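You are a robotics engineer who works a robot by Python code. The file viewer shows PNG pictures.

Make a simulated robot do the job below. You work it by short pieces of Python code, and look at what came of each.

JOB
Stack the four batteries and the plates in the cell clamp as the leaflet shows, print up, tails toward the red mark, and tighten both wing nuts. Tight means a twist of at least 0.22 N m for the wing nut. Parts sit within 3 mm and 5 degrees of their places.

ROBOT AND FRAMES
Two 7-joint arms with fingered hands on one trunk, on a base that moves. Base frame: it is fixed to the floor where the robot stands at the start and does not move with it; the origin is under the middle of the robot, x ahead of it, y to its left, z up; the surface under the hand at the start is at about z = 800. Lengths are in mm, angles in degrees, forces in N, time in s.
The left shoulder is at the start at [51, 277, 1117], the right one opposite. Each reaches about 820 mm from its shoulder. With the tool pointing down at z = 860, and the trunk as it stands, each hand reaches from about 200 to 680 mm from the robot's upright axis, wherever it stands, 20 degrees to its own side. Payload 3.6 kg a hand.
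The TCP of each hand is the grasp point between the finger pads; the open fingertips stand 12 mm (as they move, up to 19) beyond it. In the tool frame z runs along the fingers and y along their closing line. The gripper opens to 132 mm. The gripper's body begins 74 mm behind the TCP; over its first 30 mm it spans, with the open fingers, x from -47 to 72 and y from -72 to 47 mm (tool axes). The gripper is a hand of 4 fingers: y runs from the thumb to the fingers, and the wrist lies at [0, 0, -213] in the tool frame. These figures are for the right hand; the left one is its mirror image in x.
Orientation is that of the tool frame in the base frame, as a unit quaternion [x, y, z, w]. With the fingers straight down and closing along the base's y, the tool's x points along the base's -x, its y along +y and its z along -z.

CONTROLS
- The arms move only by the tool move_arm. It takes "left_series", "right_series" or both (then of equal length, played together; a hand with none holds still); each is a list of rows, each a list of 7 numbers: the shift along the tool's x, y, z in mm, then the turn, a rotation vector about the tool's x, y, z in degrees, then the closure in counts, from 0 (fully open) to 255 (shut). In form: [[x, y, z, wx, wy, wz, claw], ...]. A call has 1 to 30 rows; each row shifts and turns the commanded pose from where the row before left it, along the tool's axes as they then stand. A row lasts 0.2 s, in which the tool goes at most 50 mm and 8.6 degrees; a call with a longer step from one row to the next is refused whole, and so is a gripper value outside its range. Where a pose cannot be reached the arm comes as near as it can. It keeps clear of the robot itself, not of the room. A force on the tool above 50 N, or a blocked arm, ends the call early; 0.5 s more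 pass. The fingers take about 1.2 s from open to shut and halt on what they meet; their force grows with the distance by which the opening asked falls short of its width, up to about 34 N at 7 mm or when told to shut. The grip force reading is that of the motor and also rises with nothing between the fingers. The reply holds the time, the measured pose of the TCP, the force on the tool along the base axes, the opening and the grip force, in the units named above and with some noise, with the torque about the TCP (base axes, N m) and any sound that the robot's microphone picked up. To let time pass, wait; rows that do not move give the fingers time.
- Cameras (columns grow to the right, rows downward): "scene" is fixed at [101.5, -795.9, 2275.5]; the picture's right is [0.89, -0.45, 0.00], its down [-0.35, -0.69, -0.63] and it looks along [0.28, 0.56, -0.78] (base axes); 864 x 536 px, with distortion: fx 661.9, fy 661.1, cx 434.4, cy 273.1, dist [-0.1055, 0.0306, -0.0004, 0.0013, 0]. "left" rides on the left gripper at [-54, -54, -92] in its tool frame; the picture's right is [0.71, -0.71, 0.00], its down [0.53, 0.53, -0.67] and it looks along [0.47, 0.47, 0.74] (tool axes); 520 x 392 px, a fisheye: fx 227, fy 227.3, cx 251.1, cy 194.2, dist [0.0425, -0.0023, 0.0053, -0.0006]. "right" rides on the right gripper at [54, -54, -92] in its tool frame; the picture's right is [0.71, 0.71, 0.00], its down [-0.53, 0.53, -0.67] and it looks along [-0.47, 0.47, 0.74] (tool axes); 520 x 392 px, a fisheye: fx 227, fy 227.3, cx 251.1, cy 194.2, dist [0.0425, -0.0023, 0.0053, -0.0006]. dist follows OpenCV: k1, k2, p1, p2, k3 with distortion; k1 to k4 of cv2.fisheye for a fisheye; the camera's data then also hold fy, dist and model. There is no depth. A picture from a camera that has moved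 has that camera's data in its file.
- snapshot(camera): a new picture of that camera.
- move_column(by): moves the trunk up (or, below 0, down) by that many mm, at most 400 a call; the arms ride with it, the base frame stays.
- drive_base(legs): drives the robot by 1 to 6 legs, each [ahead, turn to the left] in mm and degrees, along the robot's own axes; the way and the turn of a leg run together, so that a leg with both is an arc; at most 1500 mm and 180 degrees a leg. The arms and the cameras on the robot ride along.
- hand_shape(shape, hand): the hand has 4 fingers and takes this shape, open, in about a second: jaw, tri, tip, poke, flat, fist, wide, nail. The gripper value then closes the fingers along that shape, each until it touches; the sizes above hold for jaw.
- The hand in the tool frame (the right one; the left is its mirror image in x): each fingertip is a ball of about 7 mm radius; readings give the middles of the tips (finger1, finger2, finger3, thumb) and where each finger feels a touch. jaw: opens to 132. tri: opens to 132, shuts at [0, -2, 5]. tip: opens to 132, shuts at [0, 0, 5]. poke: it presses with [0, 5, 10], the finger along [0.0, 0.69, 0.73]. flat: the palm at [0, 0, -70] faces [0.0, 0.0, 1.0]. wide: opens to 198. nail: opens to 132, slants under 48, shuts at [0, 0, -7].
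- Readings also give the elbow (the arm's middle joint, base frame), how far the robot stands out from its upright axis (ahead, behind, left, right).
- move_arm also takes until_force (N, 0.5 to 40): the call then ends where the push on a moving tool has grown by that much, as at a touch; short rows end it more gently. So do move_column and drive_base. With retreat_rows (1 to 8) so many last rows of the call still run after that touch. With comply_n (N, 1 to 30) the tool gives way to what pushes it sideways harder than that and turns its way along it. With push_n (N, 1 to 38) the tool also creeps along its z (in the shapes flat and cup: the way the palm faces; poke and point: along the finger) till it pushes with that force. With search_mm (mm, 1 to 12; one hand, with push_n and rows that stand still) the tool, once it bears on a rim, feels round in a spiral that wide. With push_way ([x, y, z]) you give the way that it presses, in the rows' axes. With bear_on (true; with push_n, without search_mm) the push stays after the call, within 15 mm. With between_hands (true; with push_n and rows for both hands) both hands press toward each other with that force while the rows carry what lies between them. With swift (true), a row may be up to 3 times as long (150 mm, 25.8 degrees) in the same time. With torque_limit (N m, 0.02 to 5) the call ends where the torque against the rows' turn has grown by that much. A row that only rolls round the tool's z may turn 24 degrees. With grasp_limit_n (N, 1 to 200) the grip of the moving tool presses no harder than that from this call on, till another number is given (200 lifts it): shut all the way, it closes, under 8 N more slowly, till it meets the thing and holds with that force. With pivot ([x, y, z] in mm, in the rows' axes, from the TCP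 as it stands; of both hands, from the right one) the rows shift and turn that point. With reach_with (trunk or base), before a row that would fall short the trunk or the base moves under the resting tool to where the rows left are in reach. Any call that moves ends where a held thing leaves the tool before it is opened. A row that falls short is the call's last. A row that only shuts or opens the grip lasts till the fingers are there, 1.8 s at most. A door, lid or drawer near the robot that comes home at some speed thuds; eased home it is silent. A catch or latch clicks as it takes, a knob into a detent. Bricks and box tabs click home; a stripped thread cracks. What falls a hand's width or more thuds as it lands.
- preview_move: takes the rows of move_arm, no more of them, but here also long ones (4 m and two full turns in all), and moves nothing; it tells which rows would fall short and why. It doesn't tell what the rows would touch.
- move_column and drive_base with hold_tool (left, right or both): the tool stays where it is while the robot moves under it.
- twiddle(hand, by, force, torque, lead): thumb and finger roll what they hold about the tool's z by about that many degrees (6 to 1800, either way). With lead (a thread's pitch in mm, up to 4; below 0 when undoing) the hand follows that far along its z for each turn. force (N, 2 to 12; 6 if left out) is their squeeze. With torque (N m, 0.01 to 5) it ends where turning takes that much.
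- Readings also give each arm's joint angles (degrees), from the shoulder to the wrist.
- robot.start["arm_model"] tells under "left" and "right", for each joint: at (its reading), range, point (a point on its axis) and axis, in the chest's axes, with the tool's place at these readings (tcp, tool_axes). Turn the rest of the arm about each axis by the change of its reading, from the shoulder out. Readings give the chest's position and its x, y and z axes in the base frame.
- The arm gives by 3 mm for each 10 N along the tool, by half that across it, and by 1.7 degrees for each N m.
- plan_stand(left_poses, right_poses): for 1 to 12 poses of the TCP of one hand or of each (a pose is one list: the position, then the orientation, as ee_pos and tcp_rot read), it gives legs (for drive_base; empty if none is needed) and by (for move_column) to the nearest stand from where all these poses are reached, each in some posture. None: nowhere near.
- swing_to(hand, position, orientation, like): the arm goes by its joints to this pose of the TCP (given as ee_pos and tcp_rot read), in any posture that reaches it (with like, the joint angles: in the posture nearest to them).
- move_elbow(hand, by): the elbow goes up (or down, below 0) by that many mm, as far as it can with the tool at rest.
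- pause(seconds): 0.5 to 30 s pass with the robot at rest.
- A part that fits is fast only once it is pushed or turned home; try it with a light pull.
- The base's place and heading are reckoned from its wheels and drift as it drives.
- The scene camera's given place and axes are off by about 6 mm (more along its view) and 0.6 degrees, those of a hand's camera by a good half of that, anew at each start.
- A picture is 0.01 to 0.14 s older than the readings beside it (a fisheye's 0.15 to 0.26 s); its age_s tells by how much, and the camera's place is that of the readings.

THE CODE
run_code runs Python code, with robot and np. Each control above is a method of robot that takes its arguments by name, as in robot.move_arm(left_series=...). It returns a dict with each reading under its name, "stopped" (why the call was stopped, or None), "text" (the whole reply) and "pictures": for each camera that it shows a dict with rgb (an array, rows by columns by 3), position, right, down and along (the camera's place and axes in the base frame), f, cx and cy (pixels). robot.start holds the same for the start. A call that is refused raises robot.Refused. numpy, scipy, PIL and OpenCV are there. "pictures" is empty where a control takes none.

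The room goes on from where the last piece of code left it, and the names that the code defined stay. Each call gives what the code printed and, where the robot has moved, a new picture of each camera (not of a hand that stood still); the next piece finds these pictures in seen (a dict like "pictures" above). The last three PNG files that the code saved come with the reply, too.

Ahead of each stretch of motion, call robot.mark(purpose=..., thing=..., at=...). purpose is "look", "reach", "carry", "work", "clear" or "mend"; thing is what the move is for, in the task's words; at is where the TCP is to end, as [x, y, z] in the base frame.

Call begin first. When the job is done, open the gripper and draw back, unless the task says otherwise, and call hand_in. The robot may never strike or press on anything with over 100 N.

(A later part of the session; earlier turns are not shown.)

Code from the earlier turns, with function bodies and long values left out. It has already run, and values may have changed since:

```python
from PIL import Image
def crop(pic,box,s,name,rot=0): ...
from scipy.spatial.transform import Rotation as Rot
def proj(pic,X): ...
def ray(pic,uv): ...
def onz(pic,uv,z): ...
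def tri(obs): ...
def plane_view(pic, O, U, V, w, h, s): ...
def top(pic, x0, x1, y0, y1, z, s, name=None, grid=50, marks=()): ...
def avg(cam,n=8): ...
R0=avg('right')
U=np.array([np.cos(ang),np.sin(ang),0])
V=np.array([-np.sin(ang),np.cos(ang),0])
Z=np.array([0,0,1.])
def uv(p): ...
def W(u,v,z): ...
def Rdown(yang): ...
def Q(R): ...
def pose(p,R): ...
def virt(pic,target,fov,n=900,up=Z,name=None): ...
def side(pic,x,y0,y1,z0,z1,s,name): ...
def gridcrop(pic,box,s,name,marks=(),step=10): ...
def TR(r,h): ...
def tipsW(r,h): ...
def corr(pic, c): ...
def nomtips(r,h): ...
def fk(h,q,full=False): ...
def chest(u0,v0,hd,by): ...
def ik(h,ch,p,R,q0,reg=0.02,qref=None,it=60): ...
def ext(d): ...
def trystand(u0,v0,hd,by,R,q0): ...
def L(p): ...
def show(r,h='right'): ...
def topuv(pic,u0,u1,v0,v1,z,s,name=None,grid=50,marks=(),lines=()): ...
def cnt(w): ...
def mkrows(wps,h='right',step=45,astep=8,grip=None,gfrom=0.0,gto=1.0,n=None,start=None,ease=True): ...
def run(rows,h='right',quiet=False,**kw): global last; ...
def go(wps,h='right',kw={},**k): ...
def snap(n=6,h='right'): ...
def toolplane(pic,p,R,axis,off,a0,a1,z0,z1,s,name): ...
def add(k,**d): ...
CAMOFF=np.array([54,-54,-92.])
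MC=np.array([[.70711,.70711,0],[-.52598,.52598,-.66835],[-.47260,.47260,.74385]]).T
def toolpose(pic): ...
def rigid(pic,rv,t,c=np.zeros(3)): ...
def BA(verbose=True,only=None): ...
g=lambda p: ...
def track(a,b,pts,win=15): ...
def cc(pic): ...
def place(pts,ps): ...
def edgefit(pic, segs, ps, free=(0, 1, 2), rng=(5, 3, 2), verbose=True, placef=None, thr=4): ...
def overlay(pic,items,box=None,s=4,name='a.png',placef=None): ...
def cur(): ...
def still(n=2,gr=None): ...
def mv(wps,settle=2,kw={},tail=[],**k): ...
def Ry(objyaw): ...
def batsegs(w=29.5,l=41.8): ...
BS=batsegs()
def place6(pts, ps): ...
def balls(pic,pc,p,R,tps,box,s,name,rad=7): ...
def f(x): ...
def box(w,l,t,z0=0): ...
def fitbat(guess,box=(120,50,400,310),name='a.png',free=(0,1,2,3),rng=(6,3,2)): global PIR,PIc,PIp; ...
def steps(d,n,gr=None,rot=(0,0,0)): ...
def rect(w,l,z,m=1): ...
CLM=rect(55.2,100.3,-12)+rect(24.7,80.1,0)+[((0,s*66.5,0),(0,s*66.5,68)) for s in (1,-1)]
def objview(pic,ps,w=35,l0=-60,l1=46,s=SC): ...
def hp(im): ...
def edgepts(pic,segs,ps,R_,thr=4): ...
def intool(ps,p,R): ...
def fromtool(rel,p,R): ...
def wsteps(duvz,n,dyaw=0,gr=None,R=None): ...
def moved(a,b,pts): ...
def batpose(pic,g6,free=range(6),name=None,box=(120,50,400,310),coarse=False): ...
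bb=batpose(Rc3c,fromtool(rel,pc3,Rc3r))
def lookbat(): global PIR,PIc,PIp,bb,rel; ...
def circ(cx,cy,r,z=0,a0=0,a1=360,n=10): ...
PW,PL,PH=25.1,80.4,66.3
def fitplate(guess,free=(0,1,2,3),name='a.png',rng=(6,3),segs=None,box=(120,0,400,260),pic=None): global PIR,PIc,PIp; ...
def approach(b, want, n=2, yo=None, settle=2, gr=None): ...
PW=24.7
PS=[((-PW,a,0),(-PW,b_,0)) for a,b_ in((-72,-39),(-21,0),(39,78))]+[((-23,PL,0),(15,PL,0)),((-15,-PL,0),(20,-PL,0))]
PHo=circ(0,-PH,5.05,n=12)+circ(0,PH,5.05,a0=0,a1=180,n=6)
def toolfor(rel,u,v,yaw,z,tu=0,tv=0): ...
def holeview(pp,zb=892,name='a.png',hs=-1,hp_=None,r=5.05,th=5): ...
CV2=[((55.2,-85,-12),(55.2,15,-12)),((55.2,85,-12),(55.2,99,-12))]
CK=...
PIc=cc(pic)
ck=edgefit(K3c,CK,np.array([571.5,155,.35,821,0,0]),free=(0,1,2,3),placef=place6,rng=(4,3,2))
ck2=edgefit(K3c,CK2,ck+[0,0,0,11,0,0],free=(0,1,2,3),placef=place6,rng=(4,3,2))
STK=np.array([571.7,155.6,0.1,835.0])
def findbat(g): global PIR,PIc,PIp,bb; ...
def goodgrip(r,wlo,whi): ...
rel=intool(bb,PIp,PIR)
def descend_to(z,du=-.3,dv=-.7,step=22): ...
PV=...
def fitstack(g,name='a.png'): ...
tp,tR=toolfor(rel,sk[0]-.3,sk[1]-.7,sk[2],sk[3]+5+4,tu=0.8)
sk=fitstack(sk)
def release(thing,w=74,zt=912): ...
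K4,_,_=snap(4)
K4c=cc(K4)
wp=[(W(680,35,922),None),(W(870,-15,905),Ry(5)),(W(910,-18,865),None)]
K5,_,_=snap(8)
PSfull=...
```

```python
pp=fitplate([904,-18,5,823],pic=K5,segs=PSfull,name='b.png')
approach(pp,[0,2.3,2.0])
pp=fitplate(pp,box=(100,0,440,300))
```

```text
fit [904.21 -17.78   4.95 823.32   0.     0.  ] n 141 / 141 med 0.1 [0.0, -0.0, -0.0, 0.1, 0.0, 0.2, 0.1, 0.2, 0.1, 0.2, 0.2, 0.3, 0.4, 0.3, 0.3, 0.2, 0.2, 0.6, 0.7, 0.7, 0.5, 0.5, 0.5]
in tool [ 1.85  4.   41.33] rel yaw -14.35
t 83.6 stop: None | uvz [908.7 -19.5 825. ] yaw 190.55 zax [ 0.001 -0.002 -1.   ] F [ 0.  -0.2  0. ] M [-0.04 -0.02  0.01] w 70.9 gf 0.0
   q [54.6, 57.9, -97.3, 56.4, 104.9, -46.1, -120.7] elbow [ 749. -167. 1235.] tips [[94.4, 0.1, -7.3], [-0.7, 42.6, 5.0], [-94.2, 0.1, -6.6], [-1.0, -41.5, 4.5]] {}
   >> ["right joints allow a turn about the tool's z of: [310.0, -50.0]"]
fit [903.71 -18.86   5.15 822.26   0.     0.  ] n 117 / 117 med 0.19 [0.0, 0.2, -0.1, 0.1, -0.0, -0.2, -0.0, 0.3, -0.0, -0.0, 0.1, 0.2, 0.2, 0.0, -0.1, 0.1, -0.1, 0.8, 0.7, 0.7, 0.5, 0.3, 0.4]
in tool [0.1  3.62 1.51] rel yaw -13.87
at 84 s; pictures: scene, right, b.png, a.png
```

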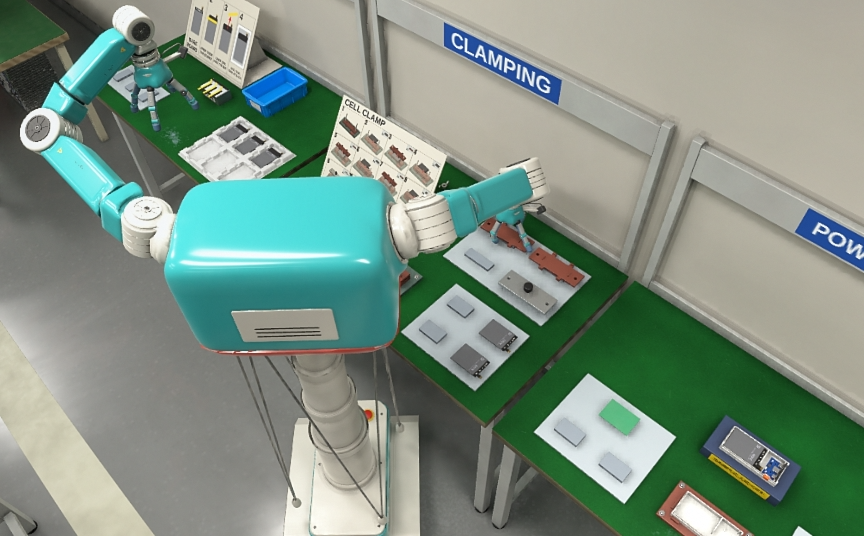

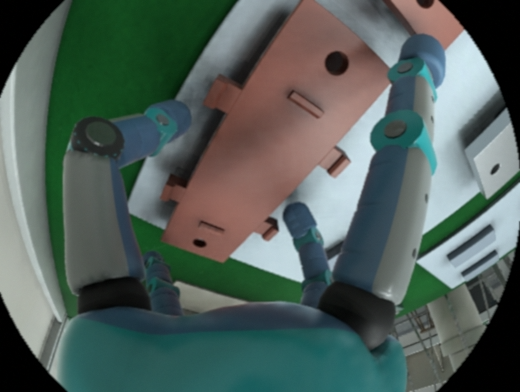

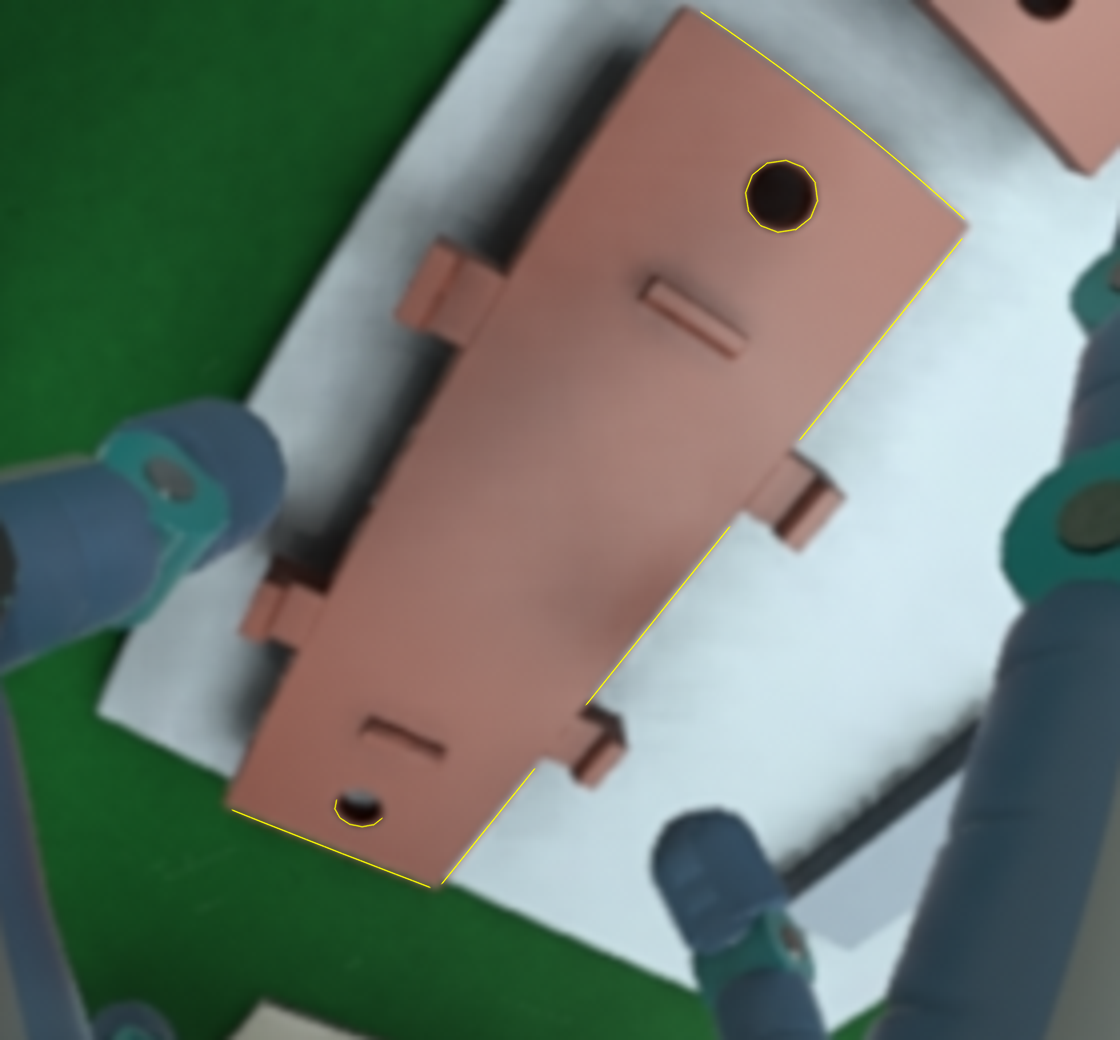

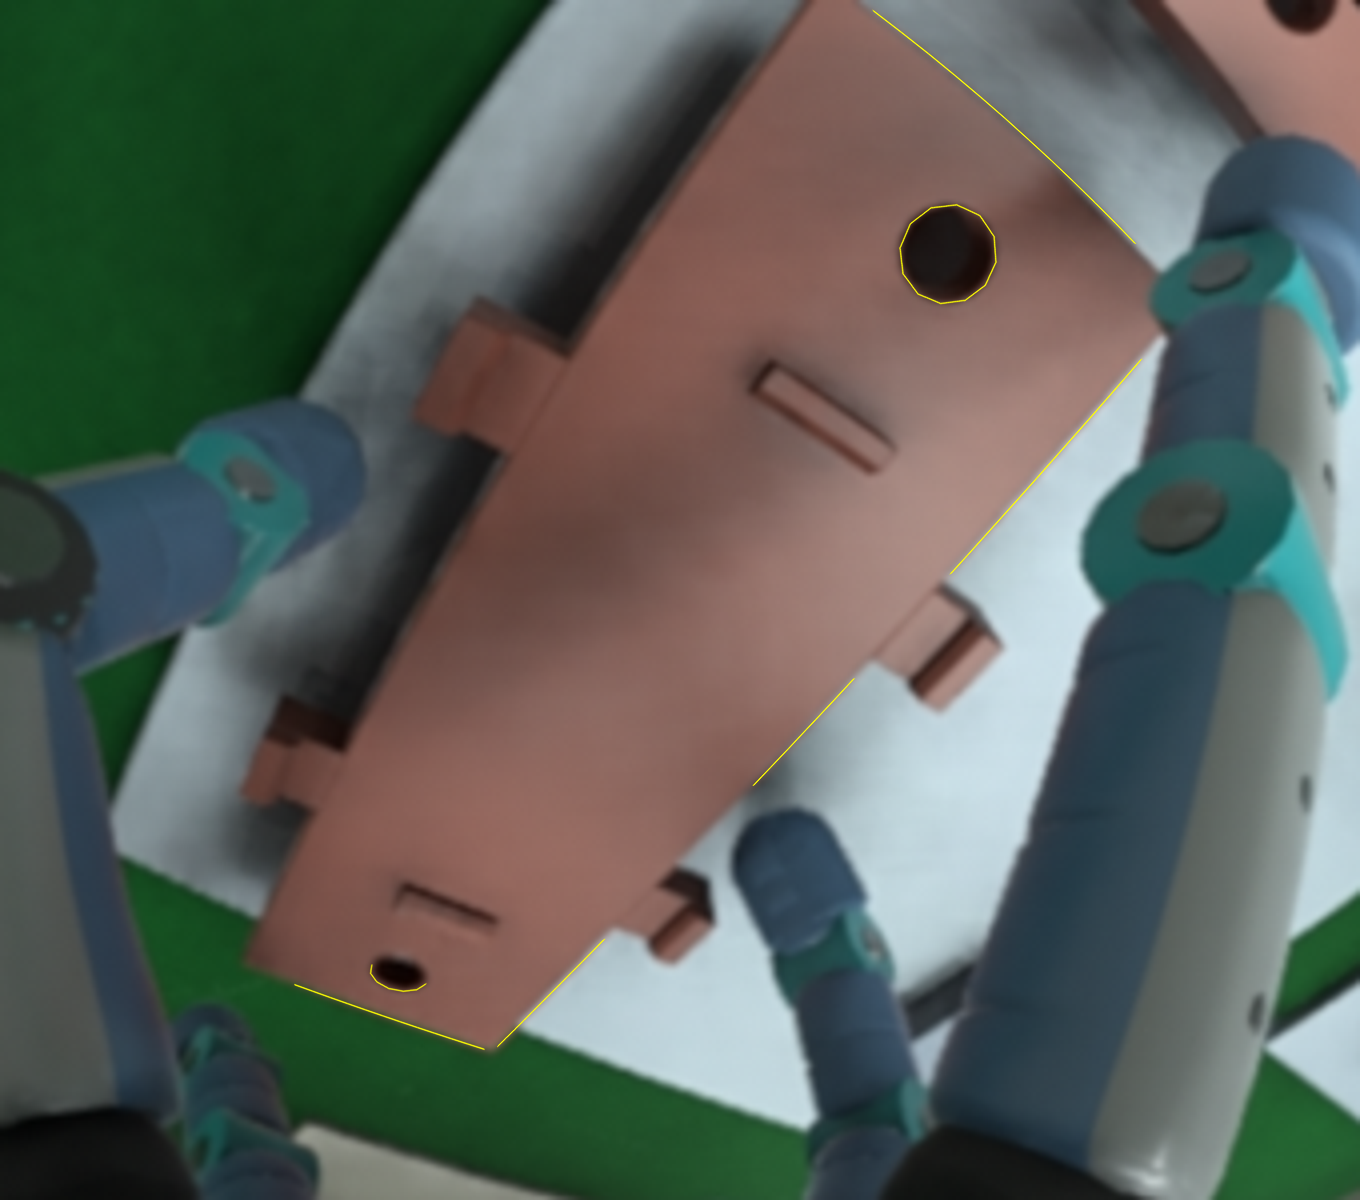

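```python
r=run(steps([0.6,1.4,-0.2],1,255,rot=(0,0,0.7))+still(5,255),grasp_limit_n=3.5)
assert goodgrip(r,45,52)
robot.mark(purpose='carry',thing='second plate',at=L(W(571,156,852)))
run(steps([0,0,-4],1)+steps([0,0,-18],2)+still(2))
pic,_,_=snap(8);K6=pic;p,R=toolpose(pic)
pp=fitplate(fromtool((np.array([0,2.2,2.2]),rel0 if 0 else R.T@np.c_[U,V,Z]@Rot.from_euler('z',pp[2]-1.5,degrees=True).as_matrix()),p,R),free=range(6),name='b.png',box=(100,0,440,300),rng=(6,3),pic=pic)
gridcrop(K6,(0,170,200,330),6,'c.png')
```

```text
t 85.3 stop: None | uvz [907.4 -20.3 824. ] yaw 189.82 zax [ 0.003  0.002 -1.   ] F [-0.6  1.1 -0.3] M [ 0.01 -0.   -0.01] w 48.0 gf 3.9
   q [54.6, 58.4, -97.6, 57.6, 104.3, -45.5, -119.1] elbow [ 750. -167. 1235.] tips [[91.0, 0.1, -4.7], [0.7, 30.4, 4.4], [-90.1, 0.2, -4.6], [0.1, -30.6, 5.4]] {'right_touch': [None, [-0.7, 26.1, 4.3], None, [1.1, -25.5, 5.2]]}
   >> ["right joints allow a turn about the tool's z of: [310.0, -50.0]"]
t 86.4 stop: None | uvz [906.4 -19.6 847.2] yaw 189.82 zax [ 0.003  0.002 -1.   ] F [ 0.5  0.5 -0.3] M [ 0.02 -0.03 -0.01] w 48.1 gf 3.8
   q [56.6, 61.7, -97.7, 62.5, 102.8, -46.6, -116.6] elbow [ 754. -175. 1253.] tips [[84.9, -0.3, -0.9], [0.7, 30.4, 4.4], [-90.1, 0.2, -4.6], [0.1, -30.6, 5.4]] {'right_touch': [None, [-1.8, 26.5, 5.1], None, [1.4, -25.9, 5.2]]}
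   >> ["right joints allow a turn about the tool's z of: [310.0, -50.0]"]
fit [905.64 -19.06   3.88 842.75   2.48   0.54] n 113 / 117 med 0.12 [0.1, -0.1, 0.1, 0.1, -0.1, -0.3, -0.2, 0.5, 0.6, -0.2, 0.1, 0.1, 0.1, -0.2, 0.6, 0.3, -0.0, 0.2, 0.4, 0.5, 0.6, 0.6, 0.7]
in tool [-1.1   1.36  2.12] rel yaw -13.54
at 86 s; pictures: scene, right, b.png, c.png
```

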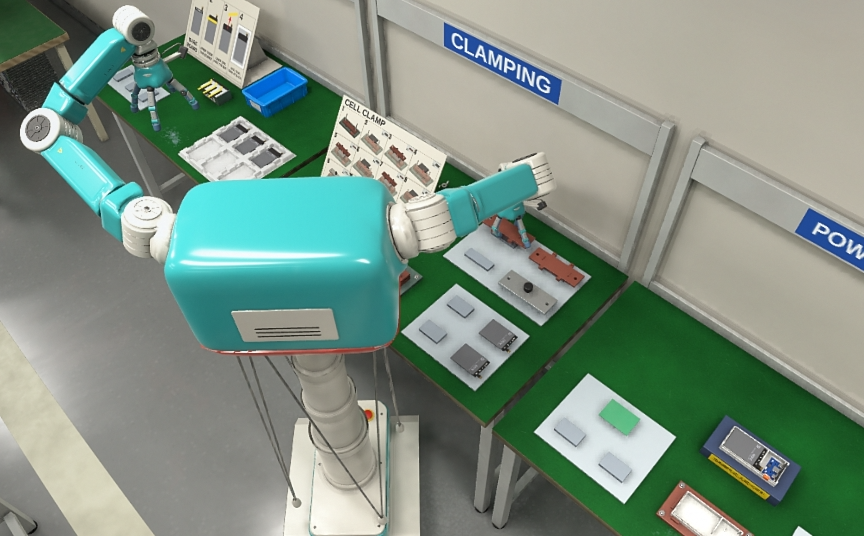

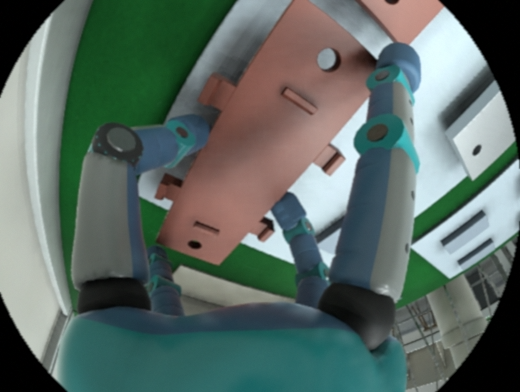

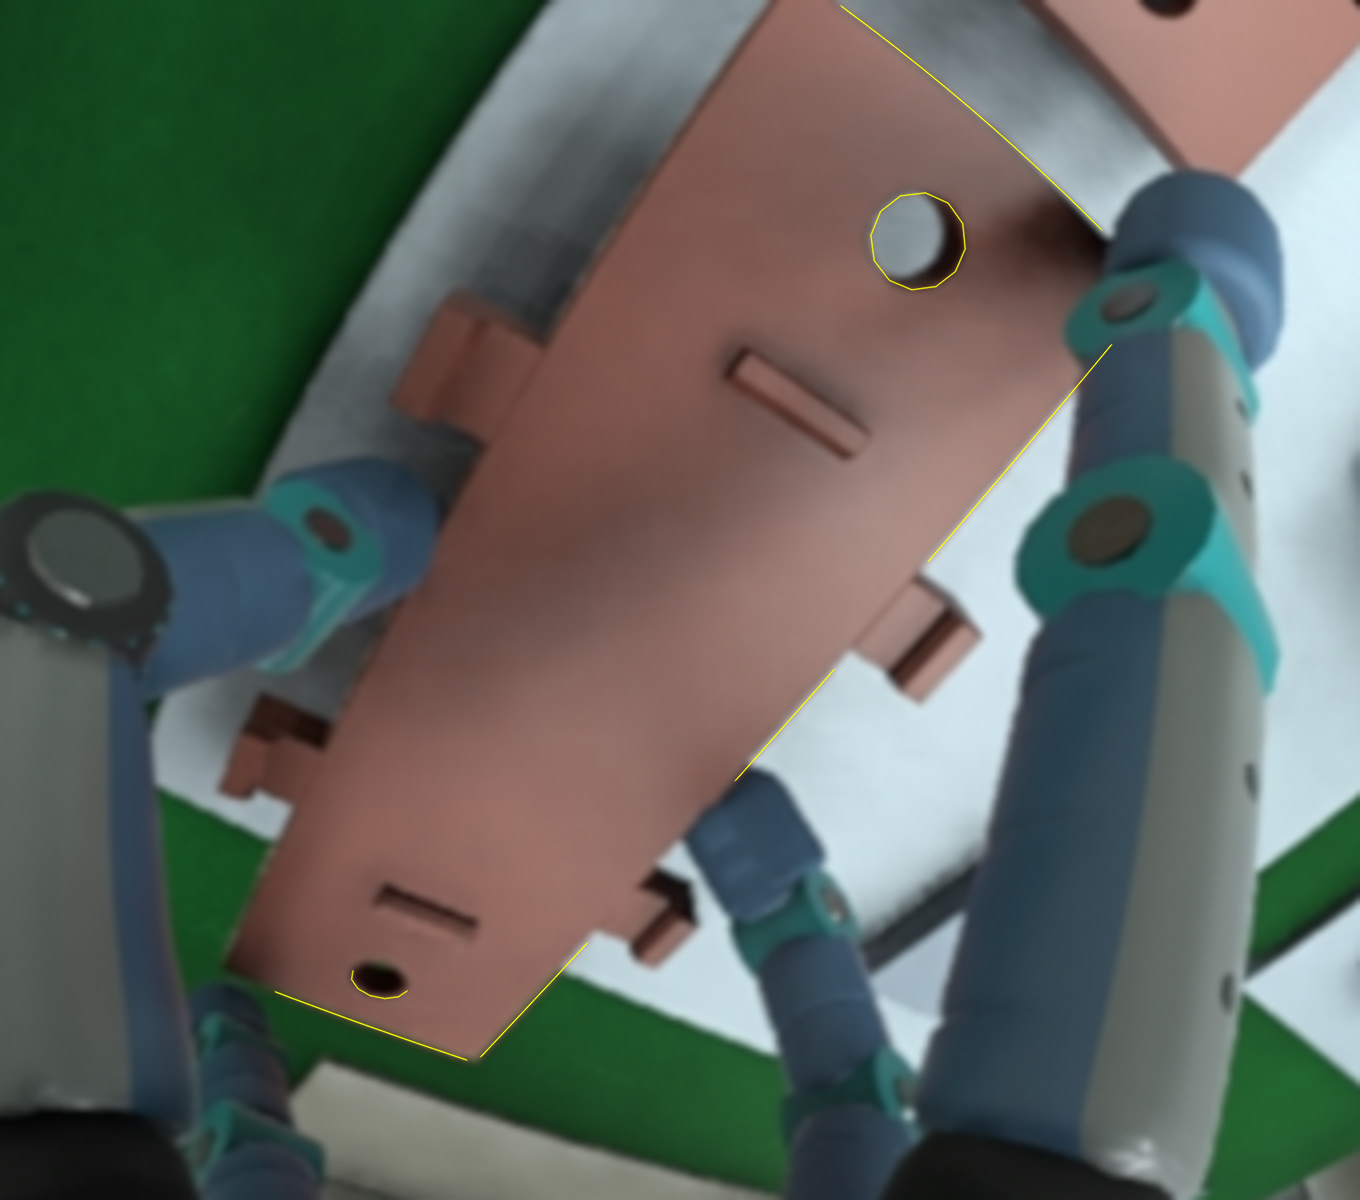

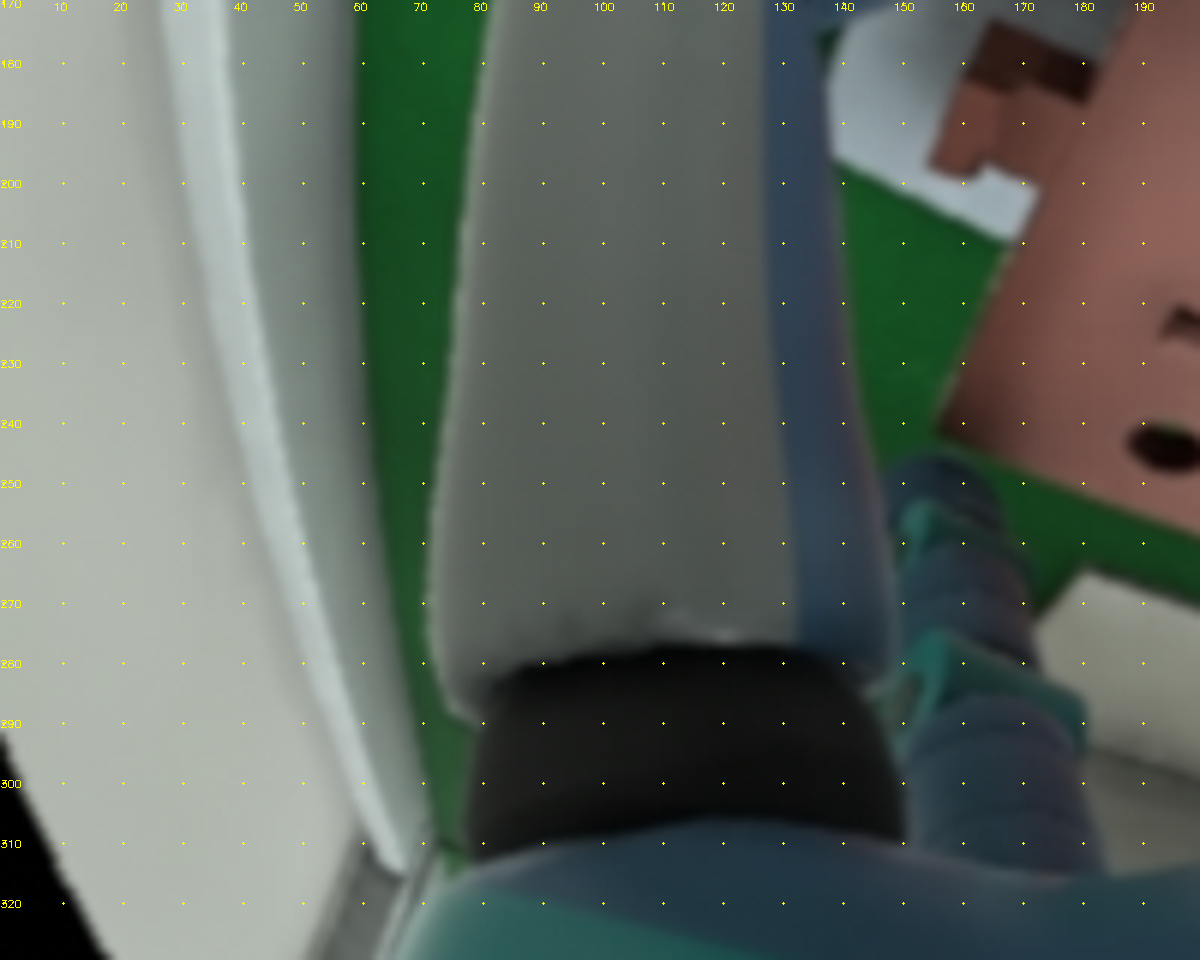

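```python
rel=intool(pp,PIp,PIR)
def carryplate(wps,zt=901.5):
    global pp,rel
    tp,tR=toolfor(rel,571.3,155.4,0.35,zt)
    mv([(w,tR if i else None) for i,w in enumerate(wps)]+[(tp+W(3,-8,9),tR),(tp,tR)],step=42)
    pic,_,_=snap(6);p,R=toolpose(pic)
    pp=fitplate(fromtool(rel,p,R),free=range(6),name=None,rng=(2,),pic=pic);rel=intool(pp,PIp,PIR)
    clx=edgefit(PIc,CV2[:1],np.array([571.5,155.6,.35,822,0,0]),free=(0,2),placef=place6,rng=(5,3,2))
    BOLT=circ(0,PH,3,67.5)+circ(0,-PH,3,67.5)
    overlay(PIc,[(PS+PHo,pp),(CLM[:8]+BOLT,np.array([clx[0],155.6,.35,822.7,0,0]))],(100,0,440,300),4,'b.png',place6)
    holeview(pp,890.3)
carryplate([W(860,-12,885),W(720,10,915),W(630,80,917)])
# second nut from the picture taken over the first plate
Rq=Rdown(185.5);pq=W(782.3,-18.5,843.45)
def fakepic(p,R):
    q=dict(R0);M=R@MC;q['position']=p+R@CAMOFF;q['right'],q['down'],q['along']=M.T;return cc(q)
fq=fakepic(pq,Rq)
print(uv(onz(fq,[[54.7,257.3]],817)),uv(onz(fq,[[54,250.5],[75,301.5]],806)),uv(onz(fq,[[43,256],[63.3,267],[71.7,304.5],[76,309]],826)))
```

```text
t 89.1 stop: None | uvz [570.3 154.  903.4] yaw 186.44 zax [ 0.014 -0.047 -0.999] F [-0.2  0.8 -1.2] M [-0.01 -0.01  0.01] w 48.0 gf 3.7
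   q [72.0, 38.2, -100.6, 108.5, 69.1, -65.0, -31.1] elbow [ 729.  -31. 1263.] tips [[84.9, -0.3, -0.9], [0.7, 30.4, 4.4], [-90.1, 0.2, -4.6], [0.1, -30.6, 5.4]] {'right_touch': [None, [-1.6, 26.4, 5.3], None, [1.3, -25.3, 5.1]]}
   >> ["right joints allow a turn about the tool's z of: [250.0, -150.0]"]
   cam-derived [572.  152.3 902.8] 186.55
fit [570.88 153.77   0.17 900.3   -0.3   -0.  ] n 115 / 117 med 0.1 [0.1, -0.1, 0.0, 0.1, 0.0, 0.6, 0.2, 0.5, -0.1, -0.2, 0.1, 0.1, 0.2, -0.3, 0.4, 0.0, -0.1, 0.3, 0.4, 0.6, 0.4, 0.5, 0.7]
in tool [-1.3   1.44  2.38] rel yaw -13.02
fit [573.46 155.6    0.16 822.     0.     0.  ] n 43 / 50 med 0.1 [-0.0]
hole [571.08  87.47 900.64]
[[928.10323886 247.37054919 817.        ]] [[936.11749785 253.35489092 806.        ]
 [927.30141622 507.82288212 806.        ]] [[940.53244953 237.93823212 826.        ]
 [909.18029961 242.95321051 826.        ]
 [921.58681423 456.1608022  826.        ]
 [914.8365197  485.45122079 826.        ]]
at 89 s; pictures: scene, right, b.png, a.png
```

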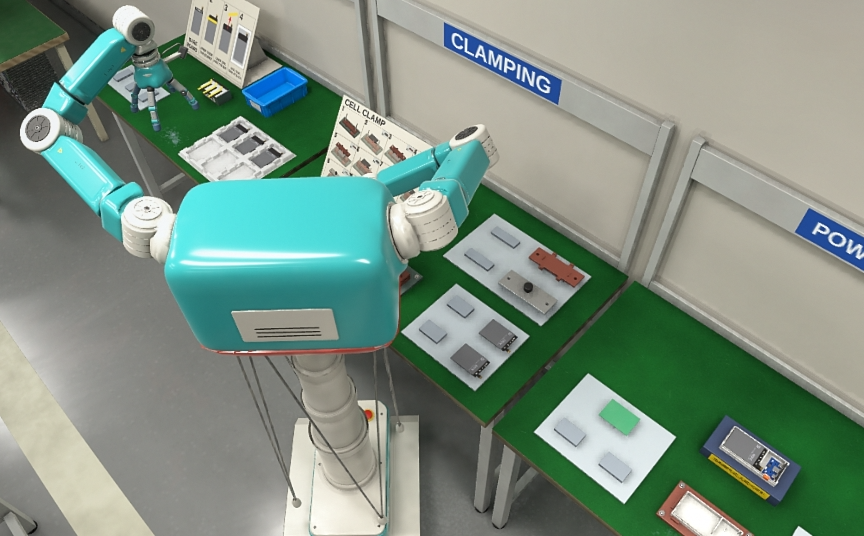

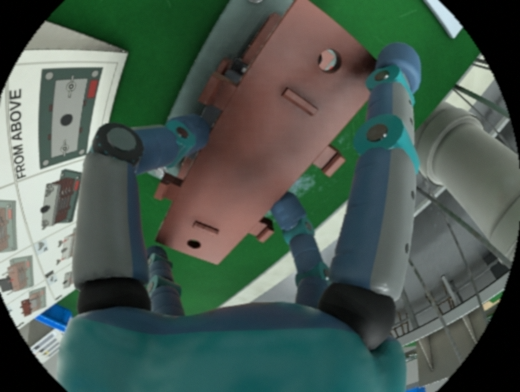

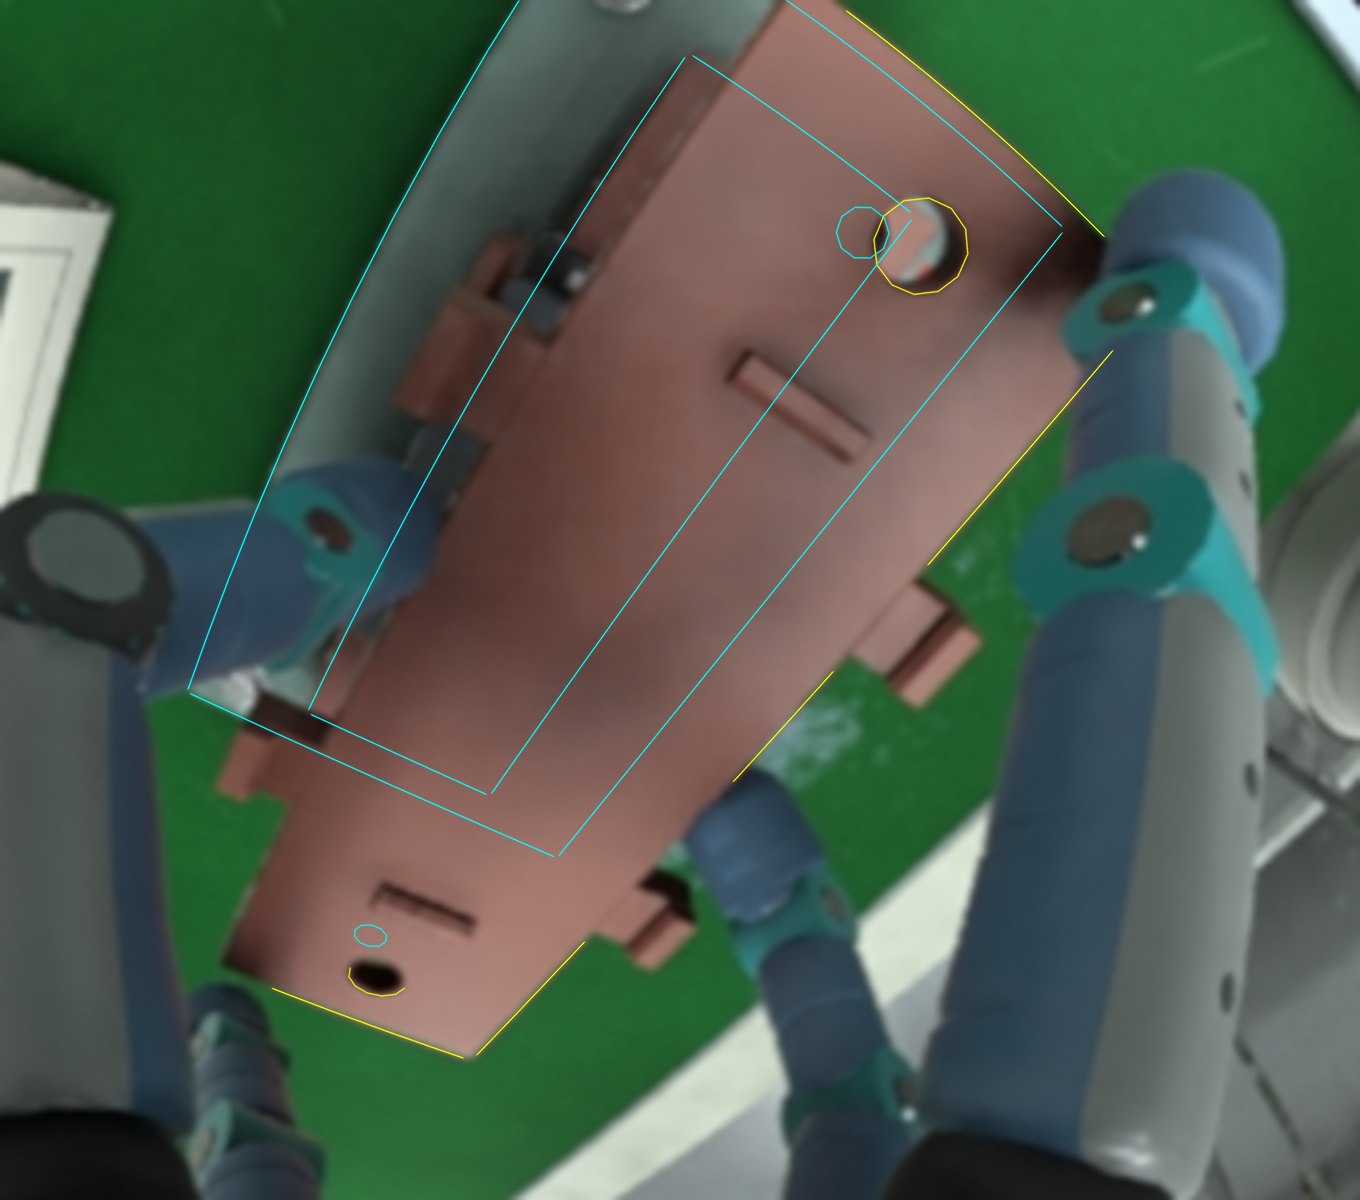

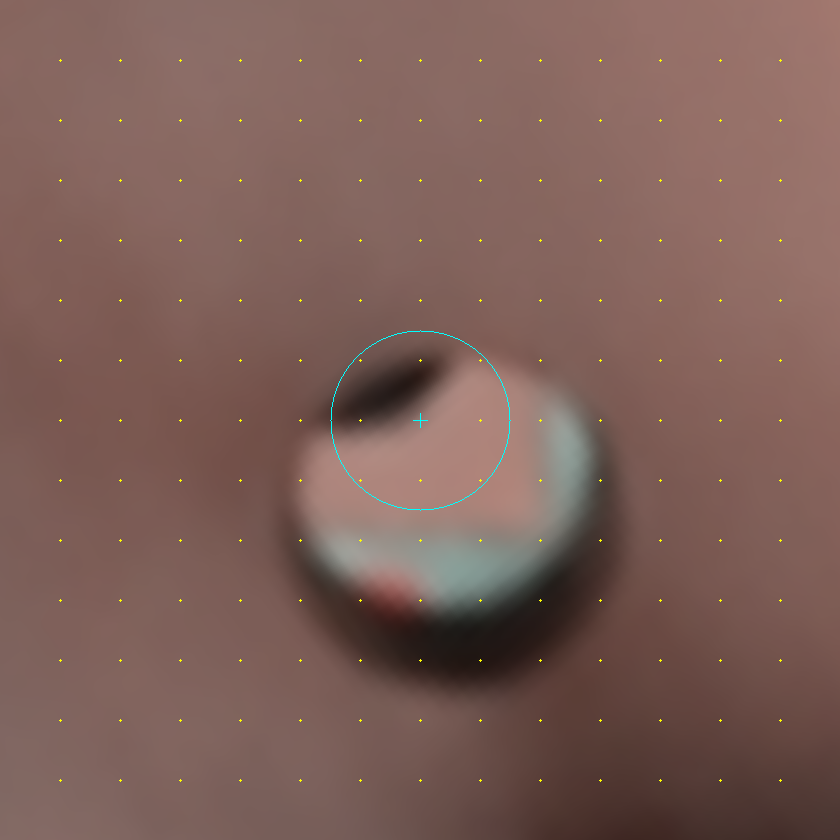

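```python
run(wsteps([2.5,1.8,-2],1,0.15)+wsteps([0,0,-14],4)+still(1),until_force=2.5)
pic,_,_=snap(4);p,R=toolpose(pic)
pp=fitplate(fromtool(rel,p,R),free=(0,1,2,3),name='a.png',rng=(2,),pic=pic,box=(100,0,440,300))
```

```text
t 90.8 stop: None | uvz [573.7 155.5 888.4] yaw 186.6 zax [ 0.014 -0.047 -0.999] F [-0.3 -0.2 -0.3] M [-0.02  0.01  0.01] w 48.0 gf 3.5
   q [70.6, 37.0, -101.1, 105.8, 68.3, -63.9, -32.3] elbow [ 726.  -28. 1254.] tips [[84.9, -0.3, -0.9], [0.7, 30.4, 4.4], [-90.1, 0.2, -4.6], [0.1, -30.6, 5.4]] {'right_touch': [None, [-0.5, 25.6, 5.4], None, [0.9, -26.0, 5.7]]}
   >> ["right joints allow a turn about the tool's z of: [270.0, -150.0]"]
fit [572.6  157.14  -0.21 886.33  -0.19   0.06] n 109 / 117 med 0.1 [0.1, -0.0, -0.0, -0.0, 0.0, -0.6, -0.0, -0.6, -0.2, -0.7, 0.4, -0.4, -1.0, 0.6, -0.6, -0.1, -1.0, 0.1, 0.1, -0.4, 0.5, -0.3, None]
in tool [-0.6   1.25  2.34] rel yaw -12.63
at 91 s; pictures: scene, right, a.png
```

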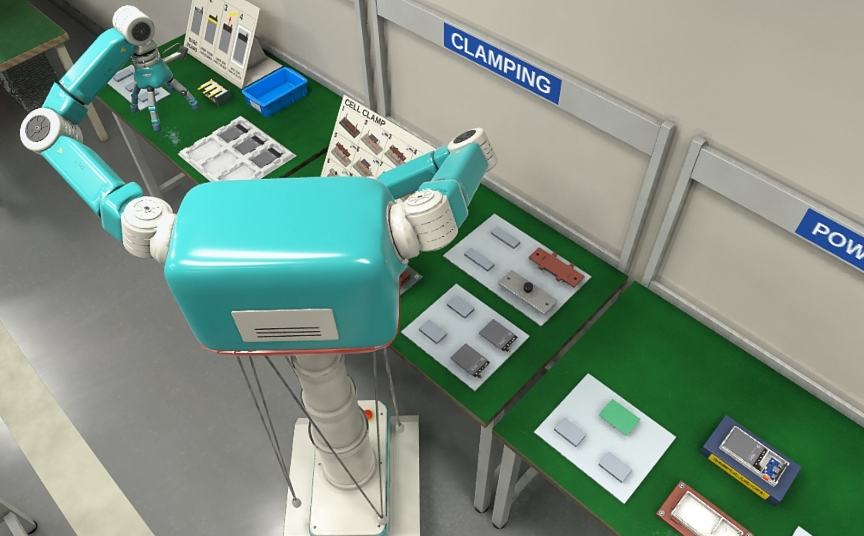

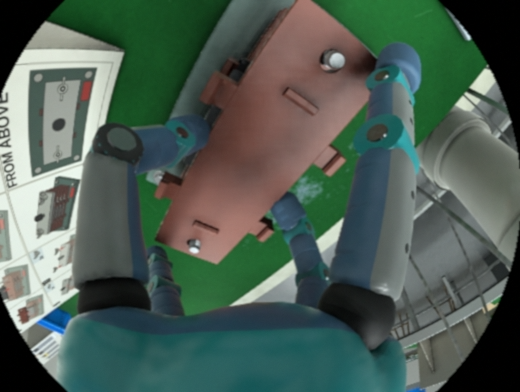

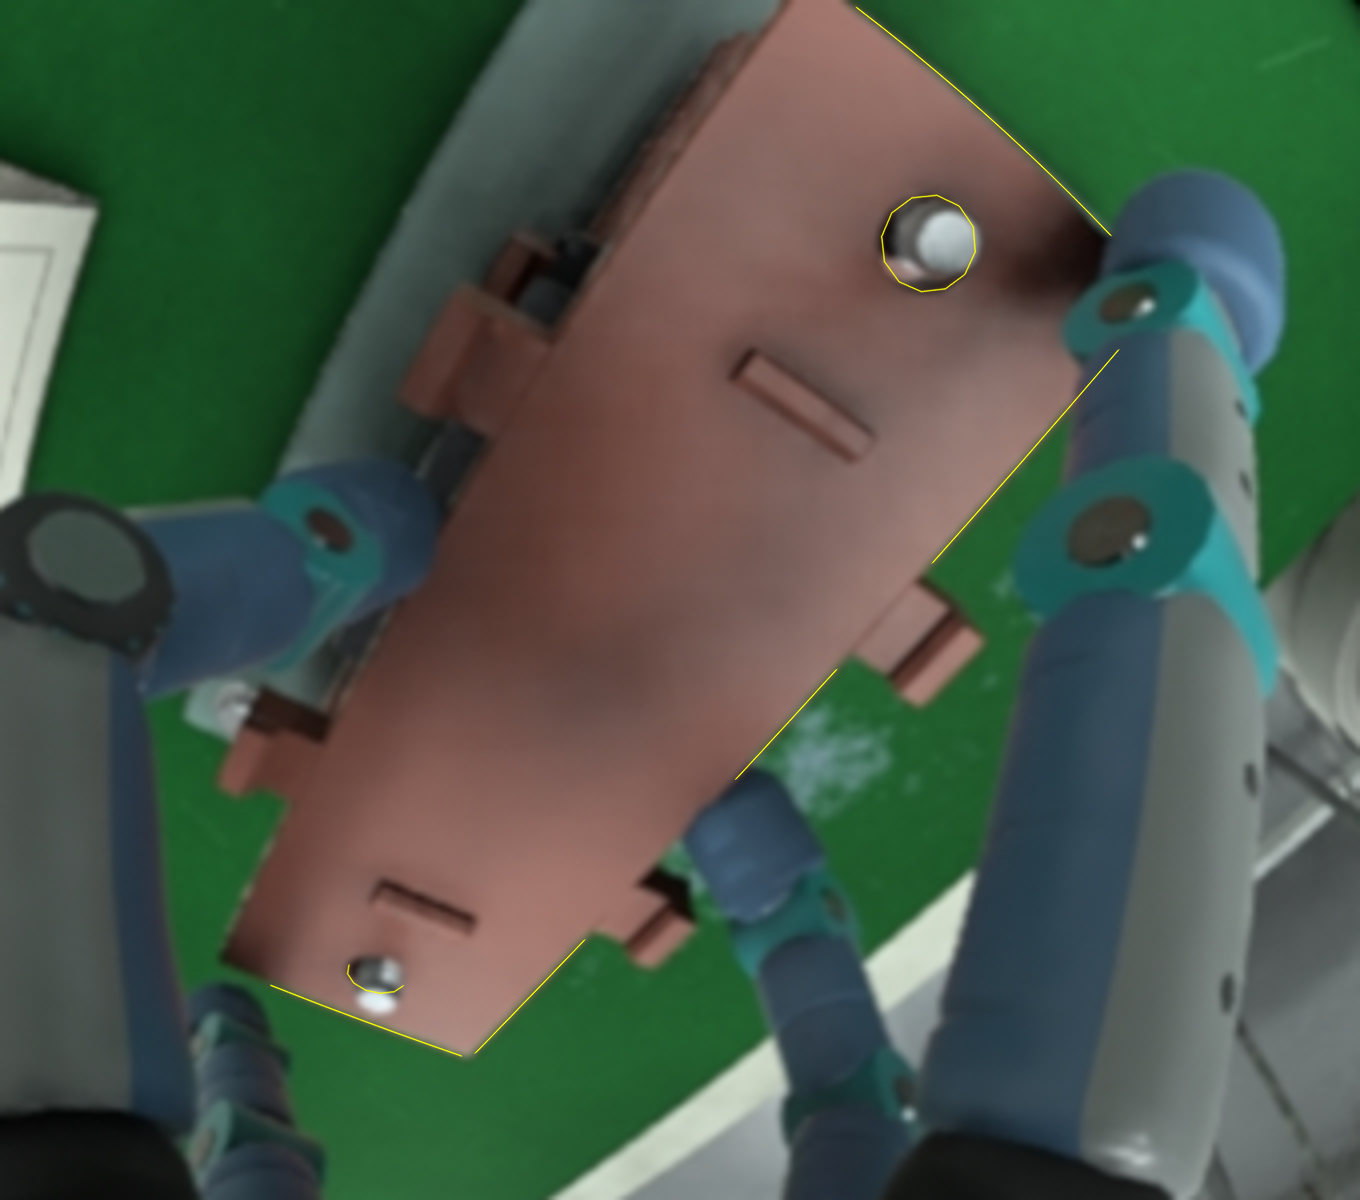

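```python
r=run(wsteps([-0.2,-0.4,-4],1)+wsteps([0,0,-31],7),until_force=3)
assert r['right_ee_pos'][2]<856
release('second plate',w=76)
K7,_,_=snap(4);K7c=cc(K7)
CK3=[((-22,-PL,0),(22,-PL,0)),((-22,PL,0),(-8,PL,0)),((8,PL,0),(22,PL,0)),((-PW,50,0),(-PW,78,0)),((-PW,-78,0),(-PW,-46,0)),((PW+.2,-76,0),(PW+.2,-46,0)),((PW+.2,50,0),(PW+.2,76,0))]
ck=edgefit(K7c,CK,np.array([571.5,155,.35,821,0,0]),free=(0,1,2,3),placef=place6,rng=(4,3,2))
ck2=edgefit(K7c,CK3,ck+[0,0,0,24.4,0,0],free=(0,1,2,3),placef=place6,rng=(3,2,2))
topuv(K7c,510,640,50,260,ck2[3],6,'b.png',grid=10,marks=[ck[:2]]);
robot.mark(purpose='reach',thing='third battery',at=L(W(620,-228,822)))
wp=[(W(595,-40,912),None),(W(618,-215,885),Ry(1)),(W(620,-227.5,852),None)]
mv(wp,grip=cnt(78))
findbat([620,-227.5,1,820.3])
```

```text
t 92.0 stop: stopped in row 4 (right hand): the force on the tool changed by as much as was asked; the commanded pose now lies on the row's line, as far along as the tool got | uvz [572.7 155.5 881.1] yaw 186.6 zax [ 0.014 -0.047 -0.999] F [ 0.1 -0.7 -1.1] M [-0.04  0.01  0.02] w 48.0 gf 2.4
   q [69.8, 36.5, -101.4, 104.8, 67.7, -63.4, -32.5] elbow [ 723.  -27. 1246.] tips [[84.9, -0.3, -0.9], [0.7, 30.4, 4.4], [-90.1, 0.2, -4.6], [0.1, -30.6, 5.4]] {'right_touch': [None, [-0.8, 26.4, 5.0], None, [1.4, -26.3, 4.6]]}
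   >> ["right joints allow a turn about the tool's z of: [270.0, -150.0]", "stopped in row 4 (right hand): the force on the tool changed by as much as was asked; the commanded pose now lies on the row's line, as far along as the tool got"]
Traceback (most recent call last):
  File "code70", line 3, in <module>
    assert r['right_ee_pos'][2]<856
           ^^^^^^^^^^^^^^^^^^^^^^^^
AssertionError
at 92 s; pictures: scene, right
```

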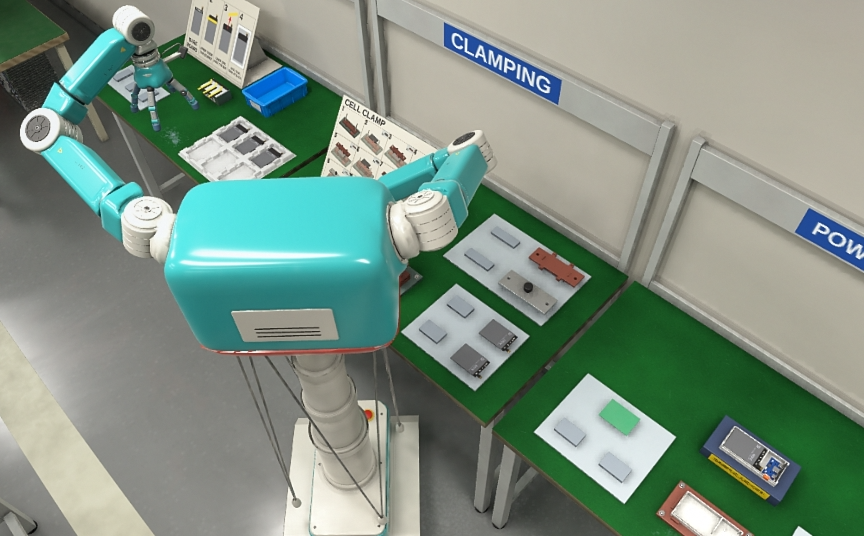

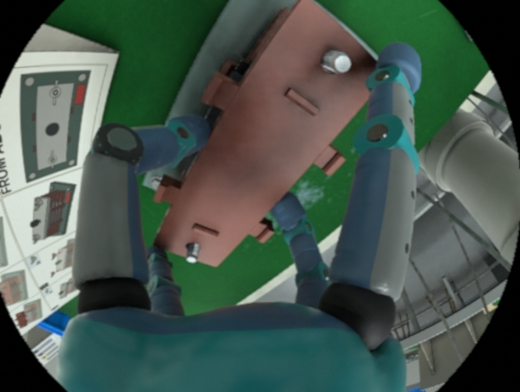

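```python
pic,_,_=snap(6);p,R=toolpose(pic)
PIc=cc(pic);PIp,PIR=p,R
pp=edgefit(PIc,PS+circ(0,-PH,5.05,a0=20,a1=130,n=4)+circ(0,PH,5.05,a0=200,a1=340,n=4),fromtool(rel,p,R),free=range(6),placef=place6,rng=(5,3,2))
print(intool(pp,p,R)[0],uv(p))
clx=edgefit(PIc,CV2[:1],np.array([571.5,155.6,.35,822,0,0]),free=(0,2),placef=place6,rng=(5,3,2))
overlay(PIc,[(PS+PHo,pp)],(100,0,440,300),4,'a.png',place6)
hl=place6([0,PH,0],pp)[0];hr=place6([0,-PH,0],pp)[0]
a=topuv(PIc,uv(hl)[0]-15,uv(hl)[0]+15,uv(hl)[1]-15,uv(hl)[1]+25,hl[2],18,grid=0);b_=topuv(PIc,uv(hr)[0]-15,uv(hr)[0]+15,uv(hr)[1]-15,uv(hr)[1]+15,hr[2],18,grid=0)
Image.fromarray(np.hstack([a[:539],b_[:539]])).save('b.png')
```

```text
fit [571.44 155.47   0.09 881.27   0.4   -1.32] n 91 / 97 med 0.1 [0.1, -0.1, 0.0, 0.0, 0.1, 0.4, -0.5, 0.5, 0.8, 1.2, -0.3, -0.3, 0.1]
[-0.33898585  0.22933392 -0.39093488] [571.59365978 155.06837553 880.90046627]
fit [570.46 155.6    0.16 822.     0.     0.  ] n 41 / 50 med 0.1 [-0.0]
at 92 s; pictures: a.png, b.png
```

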